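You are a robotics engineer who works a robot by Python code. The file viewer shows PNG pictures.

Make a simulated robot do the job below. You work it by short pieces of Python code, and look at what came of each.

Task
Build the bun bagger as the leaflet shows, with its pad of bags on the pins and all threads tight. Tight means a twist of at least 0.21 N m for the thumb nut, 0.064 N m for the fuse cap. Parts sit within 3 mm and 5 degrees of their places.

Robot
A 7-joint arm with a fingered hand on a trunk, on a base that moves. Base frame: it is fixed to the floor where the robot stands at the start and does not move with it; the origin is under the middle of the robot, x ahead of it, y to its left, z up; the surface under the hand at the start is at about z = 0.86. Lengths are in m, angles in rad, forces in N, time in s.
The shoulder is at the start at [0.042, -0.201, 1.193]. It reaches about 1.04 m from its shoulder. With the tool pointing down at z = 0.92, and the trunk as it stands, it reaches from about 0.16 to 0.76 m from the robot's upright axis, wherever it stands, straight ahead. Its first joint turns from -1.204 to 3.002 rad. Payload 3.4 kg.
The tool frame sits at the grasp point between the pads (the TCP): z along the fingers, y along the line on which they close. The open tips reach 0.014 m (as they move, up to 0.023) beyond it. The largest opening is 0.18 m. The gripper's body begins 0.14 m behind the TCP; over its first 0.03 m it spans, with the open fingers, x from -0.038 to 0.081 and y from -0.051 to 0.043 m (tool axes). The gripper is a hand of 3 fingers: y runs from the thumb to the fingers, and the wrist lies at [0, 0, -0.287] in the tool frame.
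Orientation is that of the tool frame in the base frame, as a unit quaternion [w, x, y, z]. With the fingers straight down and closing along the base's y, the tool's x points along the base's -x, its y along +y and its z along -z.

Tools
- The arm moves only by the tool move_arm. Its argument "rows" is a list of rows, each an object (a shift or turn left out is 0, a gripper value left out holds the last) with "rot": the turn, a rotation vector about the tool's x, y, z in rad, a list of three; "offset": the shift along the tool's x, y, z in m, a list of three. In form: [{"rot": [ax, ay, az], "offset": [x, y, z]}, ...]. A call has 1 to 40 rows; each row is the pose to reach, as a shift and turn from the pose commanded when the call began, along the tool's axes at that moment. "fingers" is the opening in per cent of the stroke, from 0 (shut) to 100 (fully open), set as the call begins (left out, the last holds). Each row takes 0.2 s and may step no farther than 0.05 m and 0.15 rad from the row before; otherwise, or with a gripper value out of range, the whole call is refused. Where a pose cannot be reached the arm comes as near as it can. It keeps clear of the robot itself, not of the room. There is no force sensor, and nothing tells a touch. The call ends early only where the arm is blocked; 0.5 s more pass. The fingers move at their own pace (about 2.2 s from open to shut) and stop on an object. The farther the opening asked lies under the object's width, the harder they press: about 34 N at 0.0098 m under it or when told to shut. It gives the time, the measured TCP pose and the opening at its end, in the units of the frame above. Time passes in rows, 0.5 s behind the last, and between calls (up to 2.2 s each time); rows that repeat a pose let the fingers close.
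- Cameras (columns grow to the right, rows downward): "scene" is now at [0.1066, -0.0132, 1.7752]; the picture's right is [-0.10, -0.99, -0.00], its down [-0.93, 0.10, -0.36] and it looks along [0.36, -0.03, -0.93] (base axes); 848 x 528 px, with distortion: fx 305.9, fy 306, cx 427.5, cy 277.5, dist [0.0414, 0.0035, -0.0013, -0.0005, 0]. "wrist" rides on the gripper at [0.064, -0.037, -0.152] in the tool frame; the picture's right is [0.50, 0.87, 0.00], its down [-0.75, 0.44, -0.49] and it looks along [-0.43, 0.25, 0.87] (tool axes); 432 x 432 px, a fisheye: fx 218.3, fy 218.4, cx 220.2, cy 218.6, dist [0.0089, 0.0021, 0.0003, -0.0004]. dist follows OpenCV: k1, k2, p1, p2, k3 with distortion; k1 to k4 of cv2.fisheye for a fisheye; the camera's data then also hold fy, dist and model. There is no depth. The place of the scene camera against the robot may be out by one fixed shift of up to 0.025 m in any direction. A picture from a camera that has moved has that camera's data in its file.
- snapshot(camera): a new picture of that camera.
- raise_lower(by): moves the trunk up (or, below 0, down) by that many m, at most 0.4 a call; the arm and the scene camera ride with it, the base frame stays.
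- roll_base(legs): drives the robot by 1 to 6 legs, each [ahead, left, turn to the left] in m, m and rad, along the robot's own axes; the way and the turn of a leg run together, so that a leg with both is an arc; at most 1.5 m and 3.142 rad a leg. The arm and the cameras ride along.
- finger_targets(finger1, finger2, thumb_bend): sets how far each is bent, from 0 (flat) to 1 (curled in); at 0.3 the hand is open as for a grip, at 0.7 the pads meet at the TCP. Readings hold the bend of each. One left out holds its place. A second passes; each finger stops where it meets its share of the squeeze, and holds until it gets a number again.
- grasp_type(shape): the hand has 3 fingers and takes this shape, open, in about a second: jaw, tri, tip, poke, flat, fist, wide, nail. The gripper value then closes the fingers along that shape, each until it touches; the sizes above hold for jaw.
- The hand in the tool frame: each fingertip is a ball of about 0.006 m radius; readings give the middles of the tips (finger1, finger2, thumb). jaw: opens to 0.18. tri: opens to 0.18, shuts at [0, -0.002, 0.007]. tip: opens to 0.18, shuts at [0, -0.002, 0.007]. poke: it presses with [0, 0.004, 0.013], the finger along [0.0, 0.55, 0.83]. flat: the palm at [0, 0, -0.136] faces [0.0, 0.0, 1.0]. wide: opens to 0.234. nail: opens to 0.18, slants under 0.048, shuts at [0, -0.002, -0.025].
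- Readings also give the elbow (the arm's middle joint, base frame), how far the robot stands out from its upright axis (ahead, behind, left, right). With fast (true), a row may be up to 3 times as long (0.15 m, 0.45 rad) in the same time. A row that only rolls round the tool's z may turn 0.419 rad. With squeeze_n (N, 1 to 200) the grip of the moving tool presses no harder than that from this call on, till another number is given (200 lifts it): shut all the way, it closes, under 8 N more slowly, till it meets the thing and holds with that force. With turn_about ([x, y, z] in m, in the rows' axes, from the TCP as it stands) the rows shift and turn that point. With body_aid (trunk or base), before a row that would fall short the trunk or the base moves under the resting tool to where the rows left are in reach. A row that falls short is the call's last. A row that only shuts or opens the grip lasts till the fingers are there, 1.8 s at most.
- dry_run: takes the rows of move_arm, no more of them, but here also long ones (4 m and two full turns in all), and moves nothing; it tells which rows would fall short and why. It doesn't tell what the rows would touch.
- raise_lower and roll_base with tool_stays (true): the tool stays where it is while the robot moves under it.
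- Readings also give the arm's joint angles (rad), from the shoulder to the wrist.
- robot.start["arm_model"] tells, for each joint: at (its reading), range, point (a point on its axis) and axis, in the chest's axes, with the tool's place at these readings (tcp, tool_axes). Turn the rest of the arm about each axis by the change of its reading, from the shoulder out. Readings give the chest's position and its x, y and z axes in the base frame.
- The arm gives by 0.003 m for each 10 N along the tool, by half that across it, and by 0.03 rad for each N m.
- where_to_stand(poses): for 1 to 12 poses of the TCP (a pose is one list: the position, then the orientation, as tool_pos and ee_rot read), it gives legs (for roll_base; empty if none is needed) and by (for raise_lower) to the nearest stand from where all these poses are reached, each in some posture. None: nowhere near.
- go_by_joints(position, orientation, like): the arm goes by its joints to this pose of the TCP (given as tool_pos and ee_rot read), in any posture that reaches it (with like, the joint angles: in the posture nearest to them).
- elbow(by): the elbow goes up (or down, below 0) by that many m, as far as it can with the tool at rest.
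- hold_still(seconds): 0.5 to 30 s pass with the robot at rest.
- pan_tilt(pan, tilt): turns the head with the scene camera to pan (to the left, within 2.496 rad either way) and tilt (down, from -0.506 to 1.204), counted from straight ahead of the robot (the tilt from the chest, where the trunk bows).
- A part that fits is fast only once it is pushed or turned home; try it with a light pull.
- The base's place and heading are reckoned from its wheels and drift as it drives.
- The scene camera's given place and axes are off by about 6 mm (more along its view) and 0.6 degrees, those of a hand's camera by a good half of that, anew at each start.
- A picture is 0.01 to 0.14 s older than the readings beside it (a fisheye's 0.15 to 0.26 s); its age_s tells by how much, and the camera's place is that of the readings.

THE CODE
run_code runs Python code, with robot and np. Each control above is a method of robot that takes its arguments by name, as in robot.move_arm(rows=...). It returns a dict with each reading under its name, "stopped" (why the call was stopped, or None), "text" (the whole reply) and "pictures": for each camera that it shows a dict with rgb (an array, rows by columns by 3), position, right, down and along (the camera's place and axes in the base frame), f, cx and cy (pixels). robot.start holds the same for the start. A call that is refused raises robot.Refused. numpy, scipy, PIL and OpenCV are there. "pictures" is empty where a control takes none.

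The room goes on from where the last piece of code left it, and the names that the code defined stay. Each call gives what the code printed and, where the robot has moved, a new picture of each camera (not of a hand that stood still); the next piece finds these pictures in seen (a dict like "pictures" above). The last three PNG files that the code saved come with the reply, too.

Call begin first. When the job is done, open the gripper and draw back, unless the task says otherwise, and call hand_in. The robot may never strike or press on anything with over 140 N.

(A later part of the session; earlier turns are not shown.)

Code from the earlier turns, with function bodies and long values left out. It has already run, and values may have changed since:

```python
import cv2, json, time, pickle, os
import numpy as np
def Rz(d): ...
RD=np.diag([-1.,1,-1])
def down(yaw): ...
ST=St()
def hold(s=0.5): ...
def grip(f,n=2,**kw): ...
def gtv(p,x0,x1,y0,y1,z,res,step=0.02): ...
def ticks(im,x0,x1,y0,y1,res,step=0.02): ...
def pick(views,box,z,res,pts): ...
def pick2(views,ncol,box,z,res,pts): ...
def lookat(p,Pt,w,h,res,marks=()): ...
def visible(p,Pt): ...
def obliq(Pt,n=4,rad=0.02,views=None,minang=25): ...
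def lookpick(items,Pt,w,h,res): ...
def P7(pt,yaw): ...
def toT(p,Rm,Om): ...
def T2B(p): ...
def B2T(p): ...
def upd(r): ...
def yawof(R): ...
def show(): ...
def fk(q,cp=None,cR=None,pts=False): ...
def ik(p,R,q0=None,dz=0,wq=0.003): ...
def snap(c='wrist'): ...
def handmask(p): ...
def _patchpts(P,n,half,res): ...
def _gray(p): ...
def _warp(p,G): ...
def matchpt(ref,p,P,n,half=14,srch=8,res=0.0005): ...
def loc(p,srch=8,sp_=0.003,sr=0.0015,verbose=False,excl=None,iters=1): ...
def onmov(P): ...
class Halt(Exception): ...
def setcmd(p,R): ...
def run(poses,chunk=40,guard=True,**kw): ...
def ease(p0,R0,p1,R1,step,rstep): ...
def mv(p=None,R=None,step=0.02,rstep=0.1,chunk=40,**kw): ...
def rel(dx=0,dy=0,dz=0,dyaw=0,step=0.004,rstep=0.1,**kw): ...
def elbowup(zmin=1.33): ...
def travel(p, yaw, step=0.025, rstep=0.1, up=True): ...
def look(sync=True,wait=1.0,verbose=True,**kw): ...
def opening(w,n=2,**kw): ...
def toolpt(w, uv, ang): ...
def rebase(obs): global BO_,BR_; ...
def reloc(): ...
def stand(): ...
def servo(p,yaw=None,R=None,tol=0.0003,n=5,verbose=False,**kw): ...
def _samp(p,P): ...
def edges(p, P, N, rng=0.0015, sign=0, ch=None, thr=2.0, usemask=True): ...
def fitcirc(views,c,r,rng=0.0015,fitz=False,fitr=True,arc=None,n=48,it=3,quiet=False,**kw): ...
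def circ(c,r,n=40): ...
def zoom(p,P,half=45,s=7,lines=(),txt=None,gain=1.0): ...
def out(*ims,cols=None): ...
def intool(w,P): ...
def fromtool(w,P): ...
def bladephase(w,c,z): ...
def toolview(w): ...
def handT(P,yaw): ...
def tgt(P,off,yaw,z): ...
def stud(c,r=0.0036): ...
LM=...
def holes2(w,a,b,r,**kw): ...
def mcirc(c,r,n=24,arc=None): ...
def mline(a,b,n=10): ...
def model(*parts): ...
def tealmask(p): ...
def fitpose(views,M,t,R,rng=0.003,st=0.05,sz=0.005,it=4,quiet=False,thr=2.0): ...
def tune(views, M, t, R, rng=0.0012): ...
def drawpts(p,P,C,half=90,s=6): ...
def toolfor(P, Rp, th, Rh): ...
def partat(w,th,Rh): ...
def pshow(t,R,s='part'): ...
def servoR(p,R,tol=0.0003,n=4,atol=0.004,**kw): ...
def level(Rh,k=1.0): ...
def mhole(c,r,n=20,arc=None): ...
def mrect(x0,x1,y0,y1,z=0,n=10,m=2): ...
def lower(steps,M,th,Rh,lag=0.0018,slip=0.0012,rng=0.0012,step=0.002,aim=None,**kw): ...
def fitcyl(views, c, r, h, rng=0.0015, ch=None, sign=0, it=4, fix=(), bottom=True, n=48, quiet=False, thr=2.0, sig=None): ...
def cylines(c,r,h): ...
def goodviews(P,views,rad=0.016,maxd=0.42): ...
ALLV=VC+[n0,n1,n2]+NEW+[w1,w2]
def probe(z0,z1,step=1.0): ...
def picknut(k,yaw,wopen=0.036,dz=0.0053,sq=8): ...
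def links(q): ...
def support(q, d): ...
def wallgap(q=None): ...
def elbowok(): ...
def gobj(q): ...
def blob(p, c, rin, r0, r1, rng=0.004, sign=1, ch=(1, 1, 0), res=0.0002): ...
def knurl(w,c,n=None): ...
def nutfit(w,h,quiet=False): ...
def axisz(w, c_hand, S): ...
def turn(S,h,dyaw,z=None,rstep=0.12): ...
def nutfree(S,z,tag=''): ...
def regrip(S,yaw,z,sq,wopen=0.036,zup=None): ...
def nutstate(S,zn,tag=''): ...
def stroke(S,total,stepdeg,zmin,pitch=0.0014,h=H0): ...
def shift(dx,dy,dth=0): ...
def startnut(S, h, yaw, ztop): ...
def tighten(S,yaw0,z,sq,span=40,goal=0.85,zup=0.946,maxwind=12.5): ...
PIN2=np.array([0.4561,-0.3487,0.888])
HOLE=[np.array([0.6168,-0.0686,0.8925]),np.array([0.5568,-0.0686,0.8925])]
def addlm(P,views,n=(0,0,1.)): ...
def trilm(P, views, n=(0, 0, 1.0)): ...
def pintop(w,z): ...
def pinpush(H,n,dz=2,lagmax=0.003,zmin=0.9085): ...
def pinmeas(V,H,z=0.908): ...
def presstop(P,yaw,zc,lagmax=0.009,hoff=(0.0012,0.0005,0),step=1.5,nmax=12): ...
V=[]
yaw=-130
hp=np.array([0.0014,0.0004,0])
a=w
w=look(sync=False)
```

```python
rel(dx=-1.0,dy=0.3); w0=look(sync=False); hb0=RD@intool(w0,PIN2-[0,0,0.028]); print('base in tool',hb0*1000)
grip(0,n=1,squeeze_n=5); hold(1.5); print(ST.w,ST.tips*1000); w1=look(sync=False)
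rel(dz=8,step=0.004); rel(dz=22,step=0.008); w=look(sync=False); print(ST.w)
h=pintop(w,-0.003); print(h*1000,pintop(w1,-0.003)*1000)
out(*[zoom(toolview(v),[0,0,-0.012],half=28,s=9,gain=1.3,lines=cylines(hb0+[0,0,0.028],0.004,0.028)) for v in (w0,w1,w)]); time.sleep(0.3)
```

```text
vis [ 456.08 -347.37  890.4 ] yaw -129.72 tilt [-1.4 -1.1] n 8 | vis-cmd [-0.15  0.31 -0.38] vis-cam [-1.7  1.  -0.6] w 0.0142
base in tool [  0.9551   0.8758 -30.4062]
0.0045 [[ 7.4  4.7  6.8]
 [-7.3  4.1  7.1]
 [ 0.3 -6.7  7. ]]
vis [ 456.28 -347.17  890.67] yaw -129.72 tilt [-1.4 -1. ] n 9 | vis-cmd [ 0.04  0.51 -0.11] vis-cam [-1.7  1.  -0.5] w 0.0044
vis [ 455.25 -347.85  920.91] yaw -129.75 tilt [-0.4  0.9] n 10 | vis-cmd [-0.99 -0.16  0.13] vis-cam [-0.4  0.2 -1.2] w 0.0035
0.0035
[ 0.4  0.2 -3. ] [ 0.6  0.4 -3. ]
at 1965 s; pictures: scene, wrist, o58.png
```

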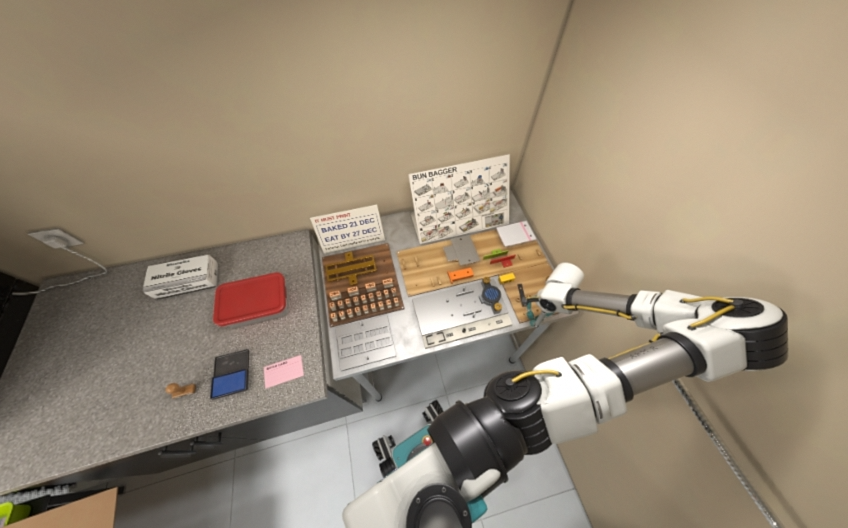

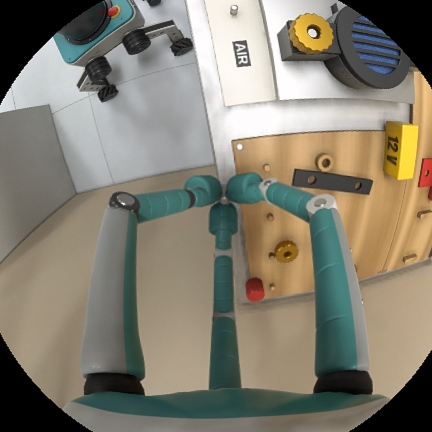

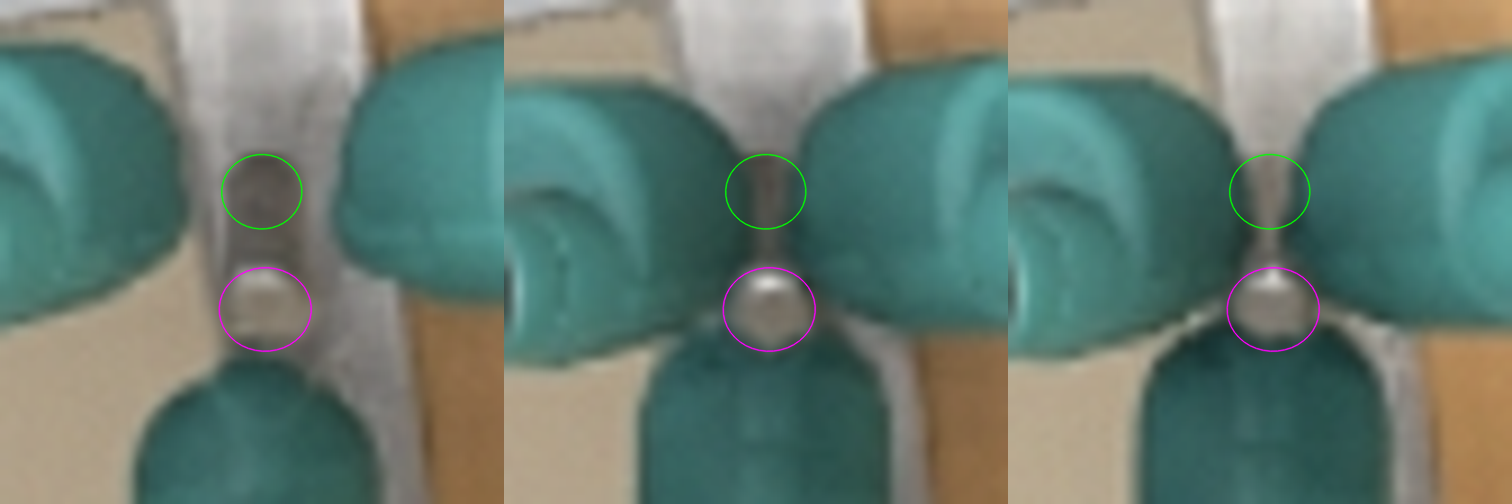

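```python
hb=np.array([0.001,0.0009,-0.0305]); yaw=-70; H=HOLE[1]
mv([ST.cp_[0],ST.cp_[1],0.99],step=0.015)
travel([H[0],H[1],0.99],yaw); w=look()
mv(tgt(H,hb,yaw,0.94),step=0.01); w=look()
ims=[]
for z in (0.931,0.9258):
    w=servoR(tgt(H,hb,yaw,z),down(yaw),tol=0.0003,n=4,atol=0.02); t=toolview(w); Ht=RD@intool(w,H); print(Ht*1000,pintop(w,-0.003)*1000)
    ims+=[zoom(t,[0,0,-0.022],half=24,s=13,gain=1.6),zoom(t,[0,0,-0.022],half=24,s=13,gain=1.6,lines=[circ(Ht,0.00425),circ(hb+[0,0,0.0008],0.004),circ(hb+[0,0,0.028],0.004)])]
out(*ims,cols=2); time.sleep(0.3)
```

```text
vis [557.59 -69.04 989.57] yaw -70.18 tilt [ 1.4 -4.8] n 31 | vis-cmd [ 0.79 -0.44 -0.43] vis-cam [-0.5 -0.5  0.6] w 0.0029
vis [555.25 -67.86 940.88] yaw -70.22 tilt [ 0.5 -5.5] n 15 | vis-cmd [-0.37  0.11  0.88] vis-cam [-1.6 -0.1  1. ] w 0.0029
servo 4 err [ 0.64 -0.38 -0.45] ang [5.4 0.7 3.6] n 11
[  1.3639   1.426  -38.9539] [-1.  -0.2 -3. ]
servo 4 err [ 0.35 -0.26 -0.63] ang [ 5.6 -0.3  2.9] n 11
[  1.1869   1.22   -33.9367] [-0.6 -0.8 -3. ]
at 1986 s; pictures: scene, wrist, o59.png
```

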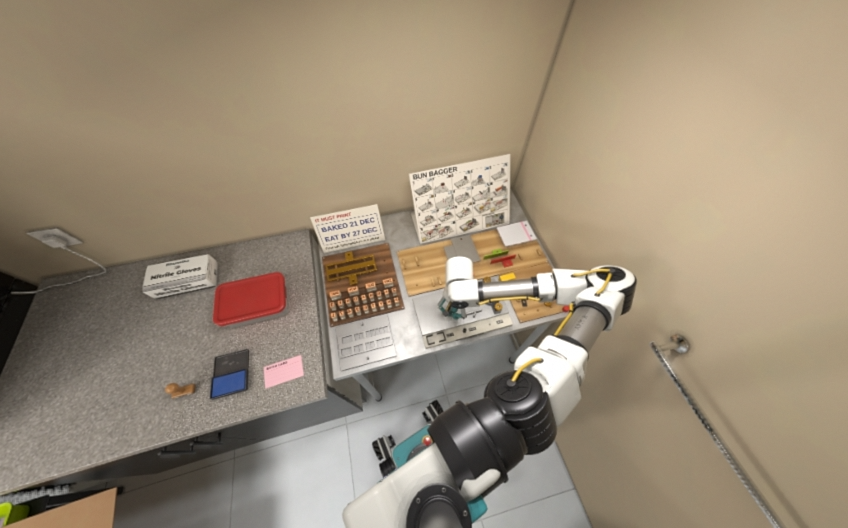

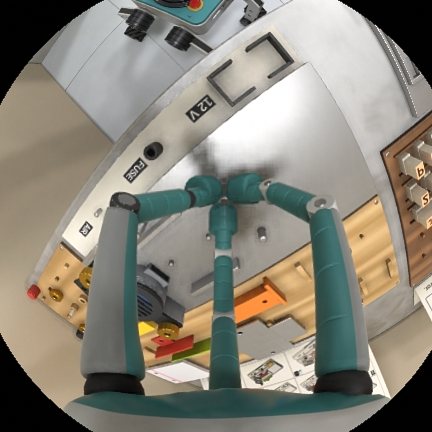

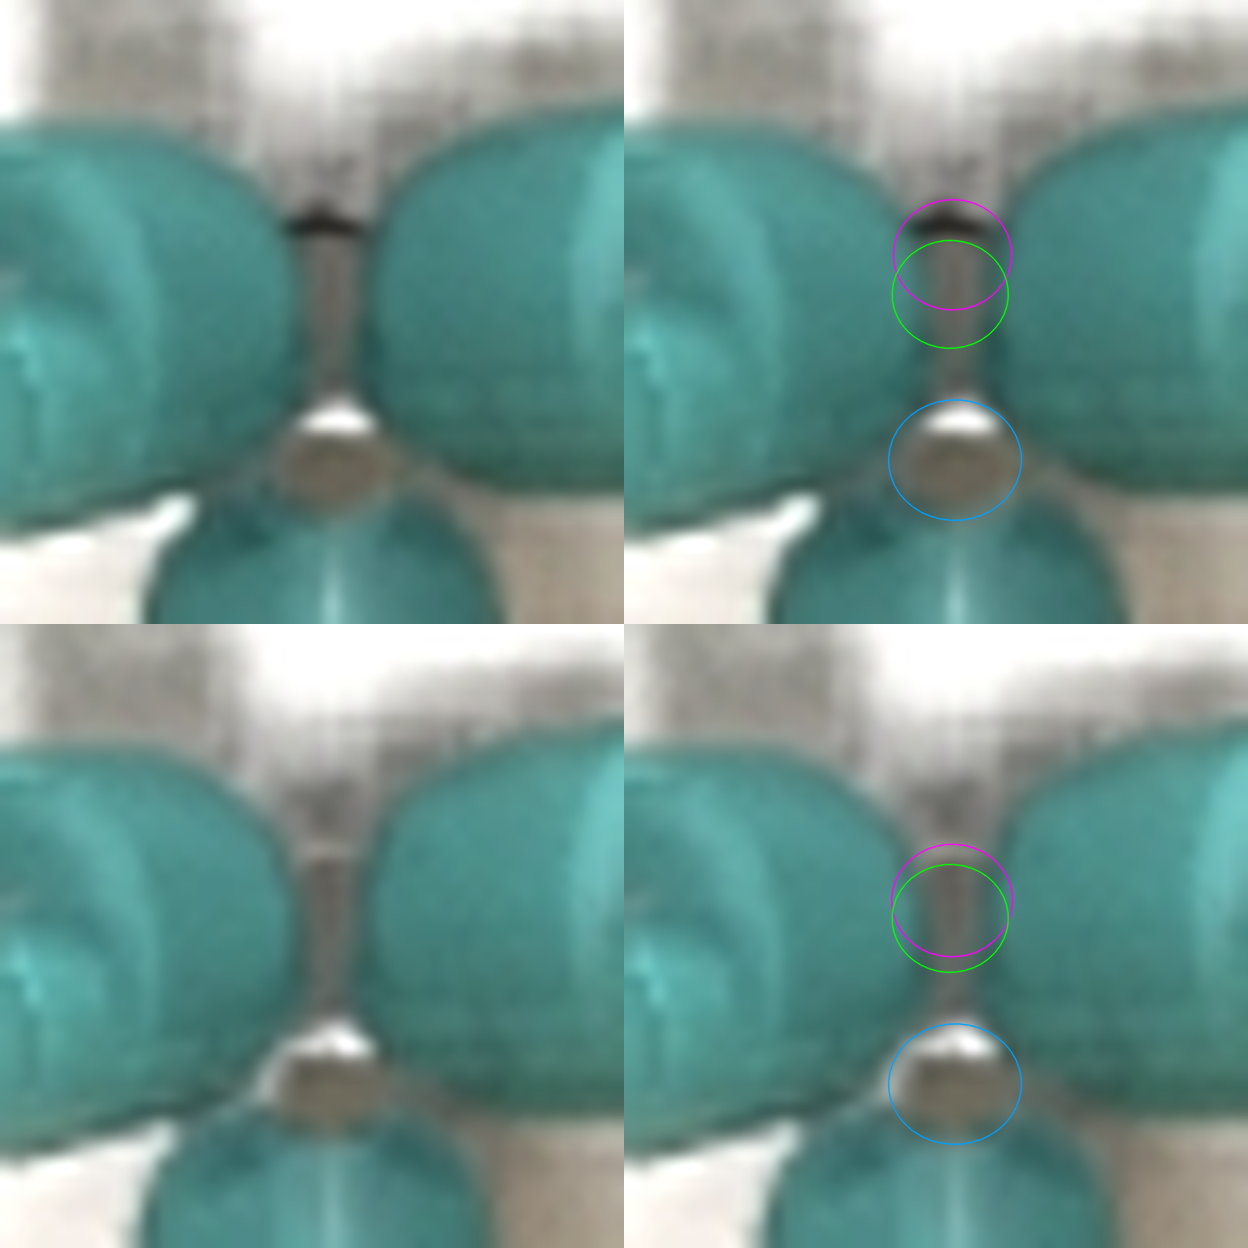

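```python
d=Rz(-40)@[1.0,0,0]+Rz(-130)@[0.3,0,0]; aim=w['tp']+d/1000
w=servoR(aim,down(yaw),tol=0.0003,n=3,atol=0.02); t=toolview(w); Ht=RD@intool(w,H); print(Ht*1000)
out(zoom(t,[0,0,-0.022],half=24,s=13,gain=1.6),zoom(t,[0,0,-0.022],half=24,s=13,gain=1.6,lines=[circ(Ht,0.00425),circ(hb+[0,0,0.0008],0.004),circ(hb+[0,0,0.028],0.004)]))
w=pinpush(H,4,dz=1.8,lagmax=0.002)
```

```text
servo 1 err [0.07 0.07 0.5 ] ang [4.8 0.4 3.6] n 10
[  0.1509   1.0354 -33.4365]
z 924.3 lag 0.2 hole in tool [  0.2   1.1 -31.8] top [-0.8 -0.6 -3. ] 0.0026
z 923.0 lag 0.6 hole in tool [  0.5   1.2 -30.5] top [-0.8 -0.6 -3. ] 0.0026
z 920.4 lag -0.1 hole in tool [ -0.2   1.1 -27.9] top [-1.2 -0.6 -3. ] 0.0029
z 919.2 lag 0.5 hole in tool [  0.5   1.3 -26.7] top [-1.6 -0.6 -3. ] 0.0036
at 1994 s; pictures: scene, wrist, o60.png, o61.png
```

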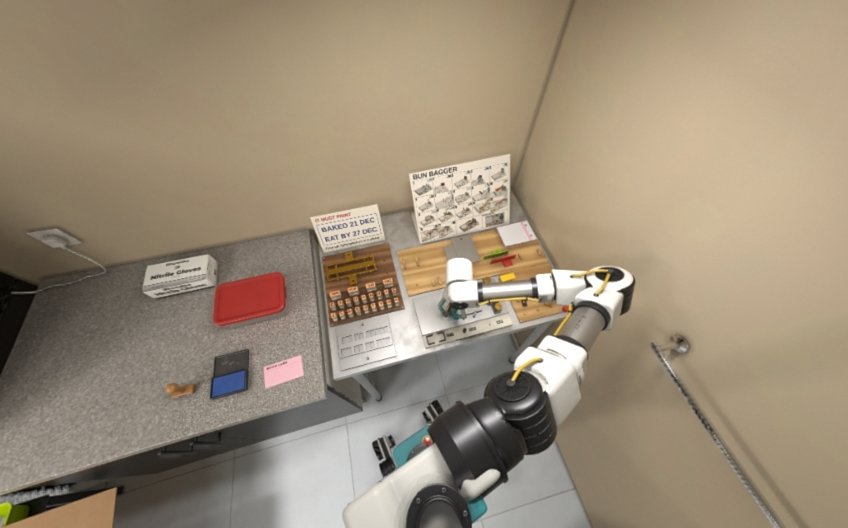

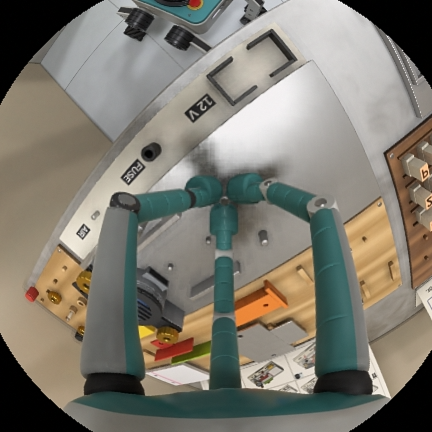

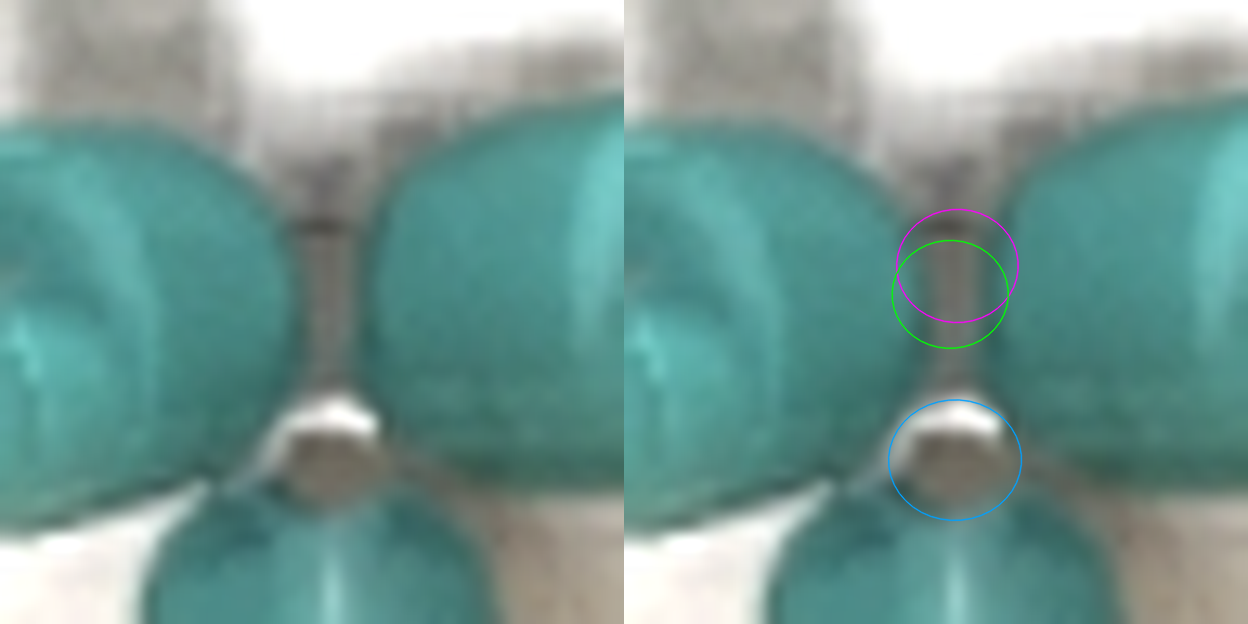

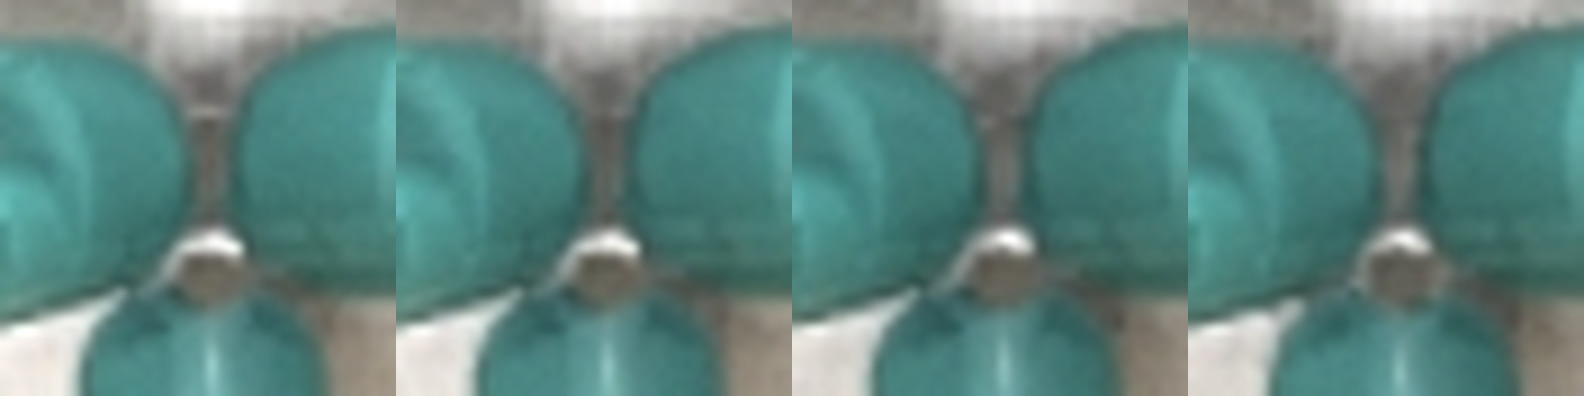

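```python
w=pinpush(H,5,dz=2,lagmax=0.0035)
L=w['tp'][2]-ST.cp_[2]; rel(dz=max(0,L*1000-0.8),step=0.002); opening(0.024,n=1); hold(0.8)
rel(dz=22,step=0.006); w=look(); 
out(zoom(w,H+[0,0,0.008],half=25,s=10,gain=1.3),zoom(w,H+[0,0,0.008],half=25,s=10,gain=1.3,lines=cylines(H+[0,0,0.018],0.004,0.018))); time.sleep(0.3)
```

```text
z 917.9 lag 1.2 hole in tool [  0.    1.3 -25.4] top [-1.2 -0.8 -3. ] 0.0039
z 916.4 lag 1.7 hole in tool [  0.4   1.  -23.9] top [-0.6  1.  -3. ] 0.0055
z 914.9 lag 2.1 hole in tool [  0.8   0.8 -22.4] top [-0.4  1.4 -3. ] 0.0058
z 914.1 lag 3.4 hole in tool [  0.3   0.3 -21.6] top [-0.4  1.6 -3. ] 0.0053
z 913.0 lag 4.3 hole in tool [  0.5   0.1 -20.6] top [-0.6  0.6 -3. ] 0.0053
vis [555.28 -68.59 933.83] yaw -70.18 tilt [ 2.5 -6.3] n 13 | vis-cmd [-0.48  0.05 -0.42] vis-cam [-0.9  0.9  0.3] w 0.0246
at 2006 s; pictures: scene, wrist, o62.png, o63.png
```

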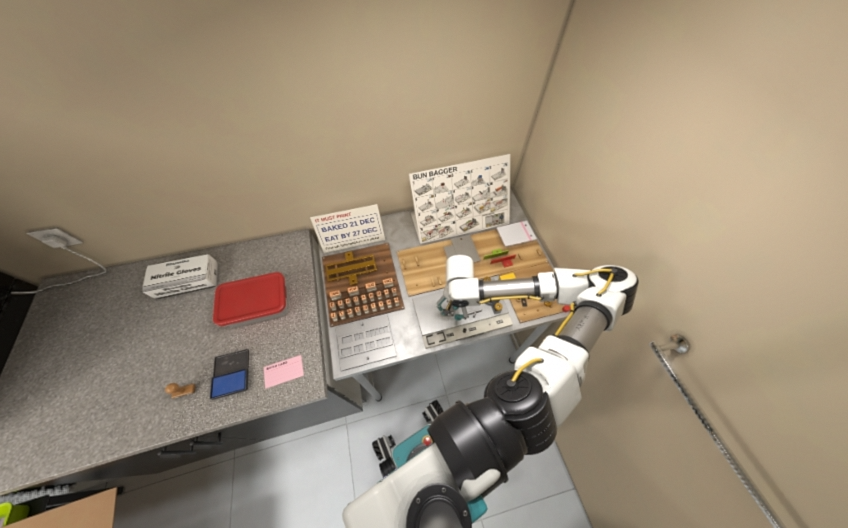

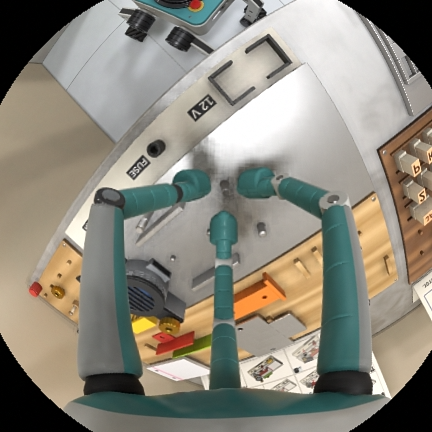

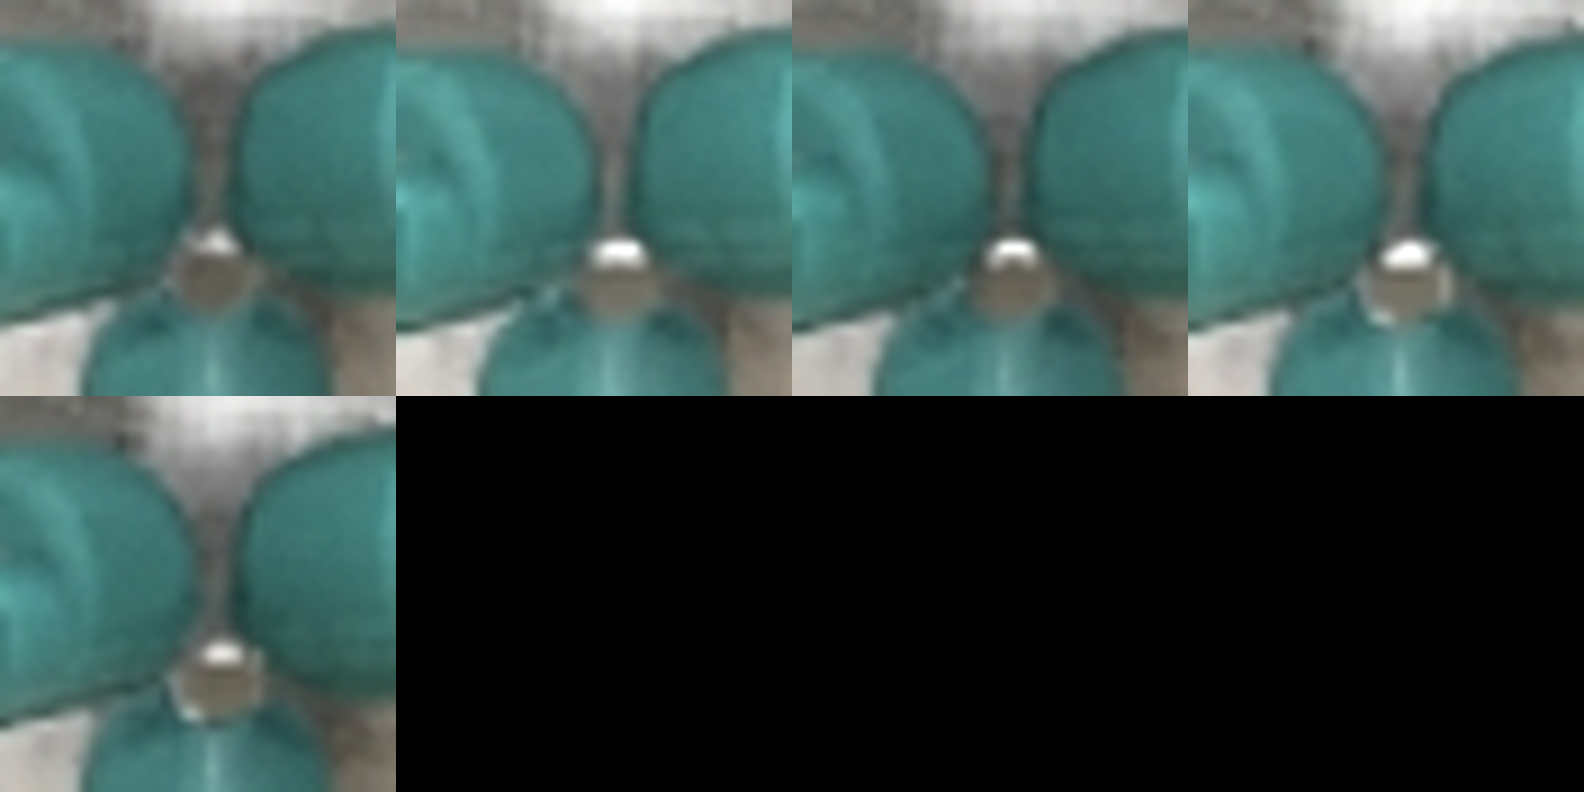

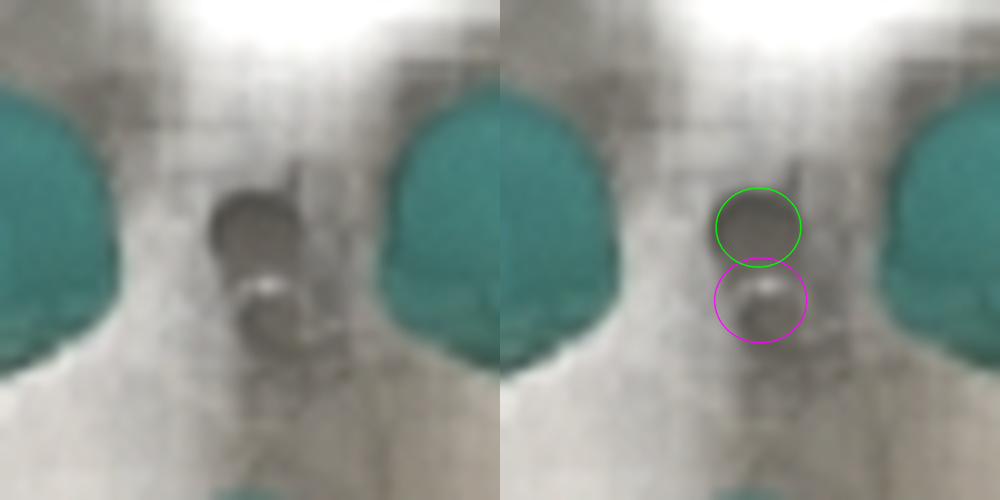

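```python
rel(dz=8); grip(0,n=2,squeeze_n=30); travel([H[0],H[1],0.94],-30); w=look()
w=presstop(H,-30,0.927,lagmax=0.010,step=1.8,nmax=14)
opening(0.02,n=1); hold(0.5); grip(0,n=1,squeeze_n=30); hold(0.5)
w=presstop(H,-30,0.9225,lagmax=0.003,step=1.2)
opening(0.02,n=1); hold(0.5); grip(0,n=1,squeeze_n=30); hold(0.5)
mv([H[0],H[1],0.935],step=0.005); travel([HOLE[0][0],HOLE[0][1],0.935],-30)
w=presstop(HOLE[0],-30,0.9225,lagmax=0.010,step=1.8,nmax=14)
```

```text
vis [556.61 -68.37 940.23] yaw -29.88 tilt [-5.4  4.1] n 17 | vis-cmd [-0.19  0.23  0.23] vis-cam [-0.5 -0.6 -0.8] w 0.0001
servo 2 err [ 0.5  -0.04 -0.01] ang [-4.7 -5.7 -2.7] n 16
(z,lag,w,n) [(929.6, 0.4, 0.1, 15), (928.4, 1.0, 0.1, 17), (928.2, 2.6, 0.1, 15), (927.6, 3.8, 0.1, 18), (927.1, 5.1, 0.1, 18), (926.8, 6.6, 0.1, 17), (923.1, 4.7, 0.1, 18), (922.2, 5.6, 0.1, 17), (914.6, -0.2, 0.1, 17), (915.2, 2.2, 0.1, 16), (914.9, 3.7, 0.1, 17), (914.2, 4.8, 0.1, 16), (914.0, 6.3, 0.1, 17), (913.8, 8.0, 0.1, 17)]
servo 2 err [-0.92  0.19 -0.56] ang [-4.9 -1.4 -1.6] n 17
(z,lag,w,n) [(925.6, -0.3, 0.0, 15), (925.2, 0.6, 0.0, 15), (923.9, 0.4, 0.0, 15), (921.6, -0.7, 0.0, 16), (921.2, 0.2, 0.0, 17), (921.2, 1.3, 0.0, 17), (921.2, 2.6, 0.0, 17), (921.3, 3.9, 0.0, 16)]
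servo 2 err [-0.97  0.78 -0.04] ang [-5.4 -1.6 -1.9] n 29
(z,lag,w,n) [(924.3, -0.4, 0.0, 28), (922.6, -0.3, 0.0, 26), (921.7, 0.5, 0.0, 26), (921.4, 2.0, 0.0, 26), (921.0, 3.4, 0.0, 27), (920.8, 5.0, 0.0, 27), (920.6, 6.6, 0.0, 26), (920.4, 8.2, 0.0, 29), (920.0, 9.7, 0.0, 26), (919.7, 11.1, 0.0, 26)]
at 2076 s; pictures: scene, wrist
```

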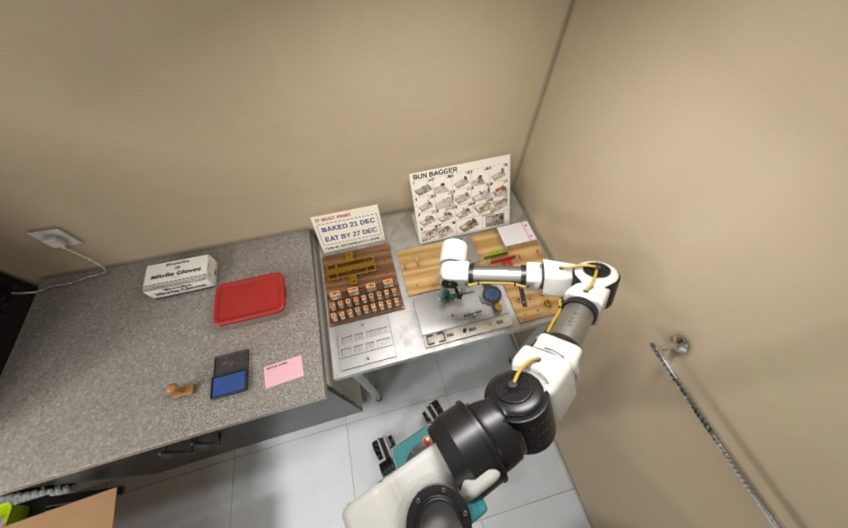

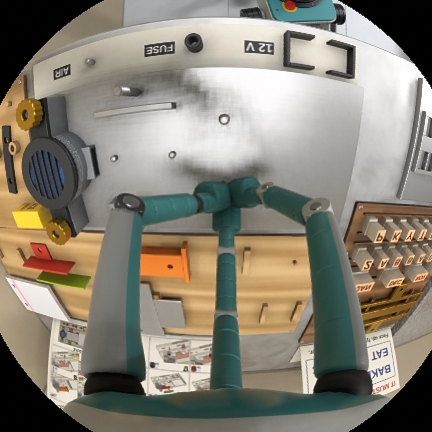

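```python
opening(0.02,n=1); hold(0.5); grip(0,n=1,squeeze_n=30); hold(0.5)
mv([HOLE[0][0],HOLE[0][1],0.935],step=0.005); travel([H[0],H[1],0.935],-30)
w=presstop(H,-30,0.9215,lagmax=0.009,step=1.8,nmax=10,hoff=(0.0008,0.0,0))
mv([ST.cp_[0],ST.cp_[1],0.95],step=0.01); opening(0.11,n=2)
V=[]
for p,y in (([0.587,-0.05,0.945],-120),([0.587,-0.06,0.945],-60),([0.60,-0.06,0.945],-10),([0.587,-0.06,0.945],60)):
    travel(p,y); V.append(look())
cs=[fitcyl(V,Hh+[0,0,0.015],0.004,0.015,fix='r')[0] for Hh in HOLE]
out(*[zoom(v,Hh+[0,0,0.007],half=14,s=12,lines=L_,gain=1.2) for Hh in HOLE for L_ in ([],cylines(Hh+[0,0,0.015],0.004,0.015)) for v in V],cols=4); time.sleep(0.3)
```

```text
servo 2 err [-0.73 -0.23  0.54] ang [1.7 1.9 6.1] n 19
(z,lag,w,n) [(922.9, -0.3, 0.0, 17), (921.1, -0.2, 0.0, 17), (920.9, 1.4, 0.0, 16), (920.5, 2.8, 0.0, 18), (920.1, 4.1, 0.0, 17), (920.4, 6.2, 0.0, 17), (920.7, 8.3, 0.0, 16), (919.9, 9.3, 0.0, 16)]
vis [587.92 -49.91 944.06] yaw -119.61 tilt [  3.7 -10. ] n 17 | vis-cmd [ 0.92  0.09 -0.94] vis-cam [-0.3 -0.1  1.3] w 0.1083
vis [585.25 -59.6  945.93] yaw -60.09 tilt [-1.3  5.5] n 28 | vis-cmd [-1.75  0.4   0.93] vis-cam [-0.  -0.4  0.2] w 0.1083
vis [599.79 -60.98 944.07] yaw -10.05 tilt [-3.6  1.4] n 22 | vis-cmd [-0.21 -0.98 -0.93] vis-cam [-0.8 -1.1  0.8] w 0.1083
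vis [588.34 -59.58 945.08] yaw 59.95 tilt [-1.7  1.8] n 28 | vis-cmd [1.34 0.42 0.08] vis-cam [-0.3 -0.8  0.7] w 0.1083
cyl [617.17 -68.91 909.32] d 8.00 h 18.38 n 182 med 0.20 sd [0.07 0.05 0.18 0.01 0.25]
cyl [556.6  -69.2  904.94] d 8.01 h 13.80 n 177 med 0.22 sd [0.05 0.06 0.24 0.01 0.34]
at 2119 s; pictures: scene, wrist, o64.png
```

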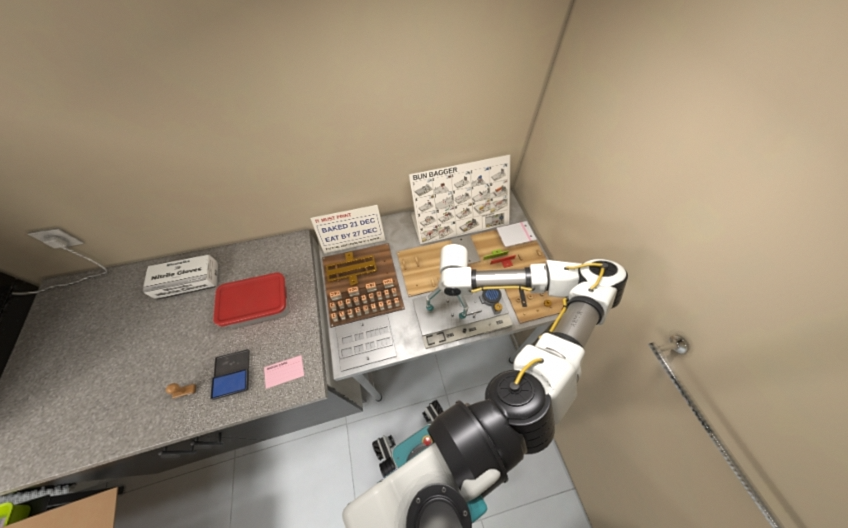

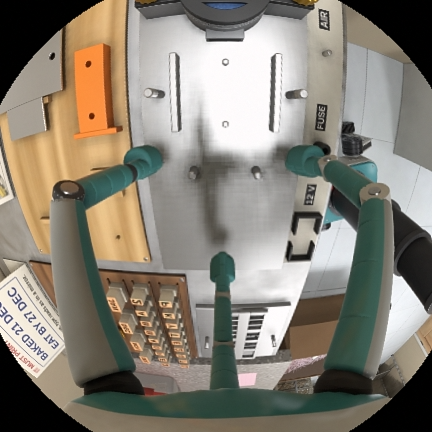

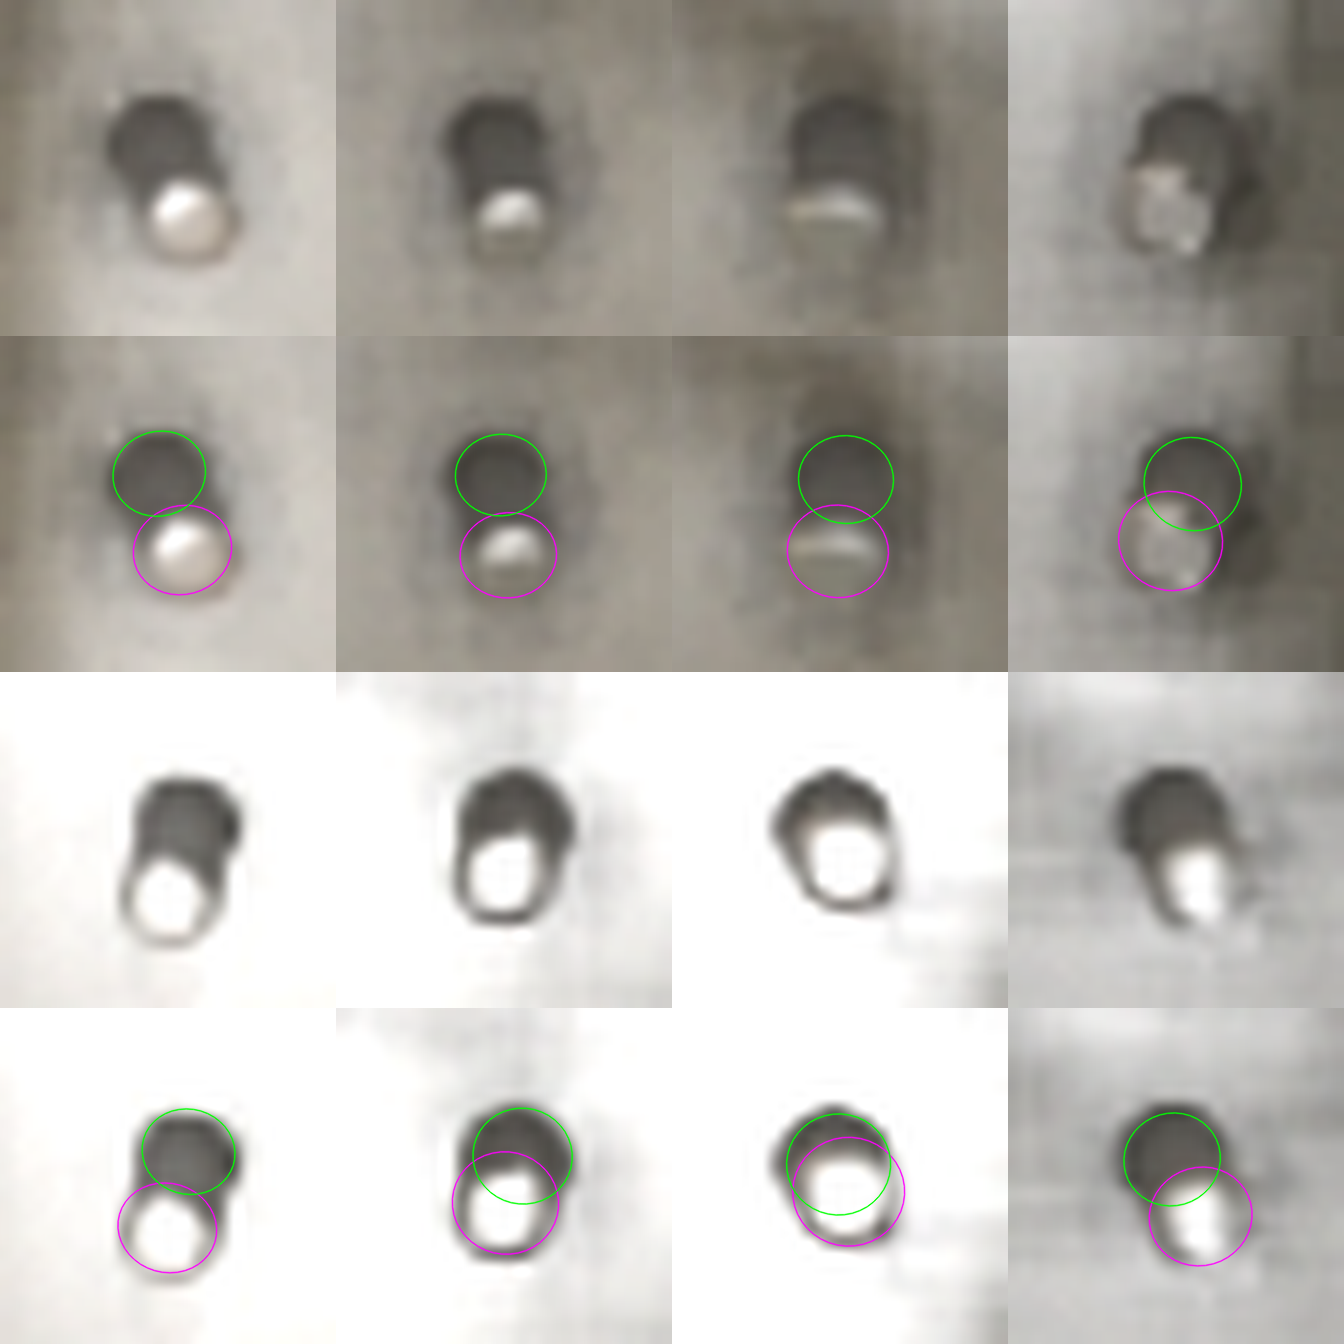

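View /workdir/panel8.png

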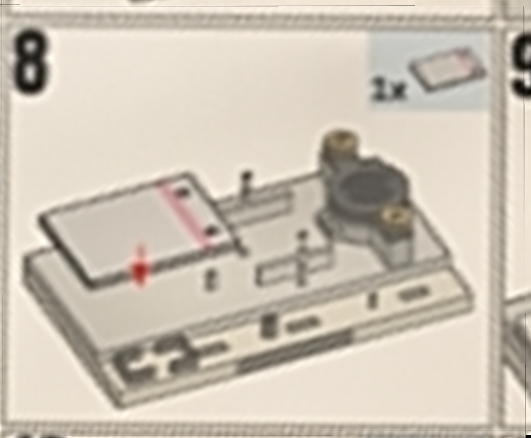

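View /workdir/panel9.png

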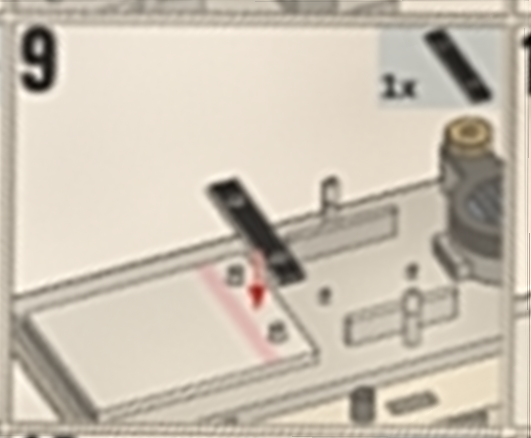

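View /workdir/final1.png

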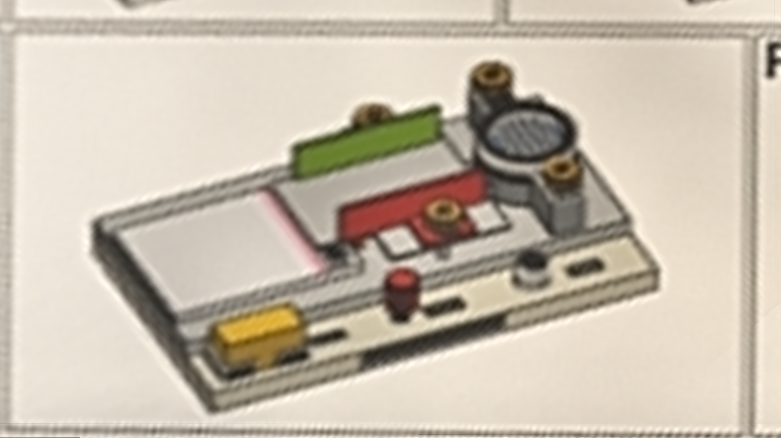

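```python
LM[:]=[L for L in LM if min(np.linalg.norm(L['P'][:2]-Hh[:2]) for Hh in HOLE)>0.008]
PADC=np.array([0.8557,-0.458,0.8858])
gv=goodviews(PADC,ALLV,0.05,0.5); print(len(gv)); 
for v in gv: print((v['position']*1000).round())
out(*[zoom(v,PADC,half=75,s=4) for v in gv[:6]],cols=3); time.sleep(0.3)
```

```text
9
[ 783. -430. 1172.]
[ 621. -451. 1171.]
[ 621. -429. 1173.]
[ 829. -375. 1173.]
[ 852. -216. 1174.]
[ 777. -228. 1151.]
[ 710. -428. 1144.]
[ 830. -406. 1153.]
[ 822. -239. 1156.]
at 2119 s; pictures: o65.png
```

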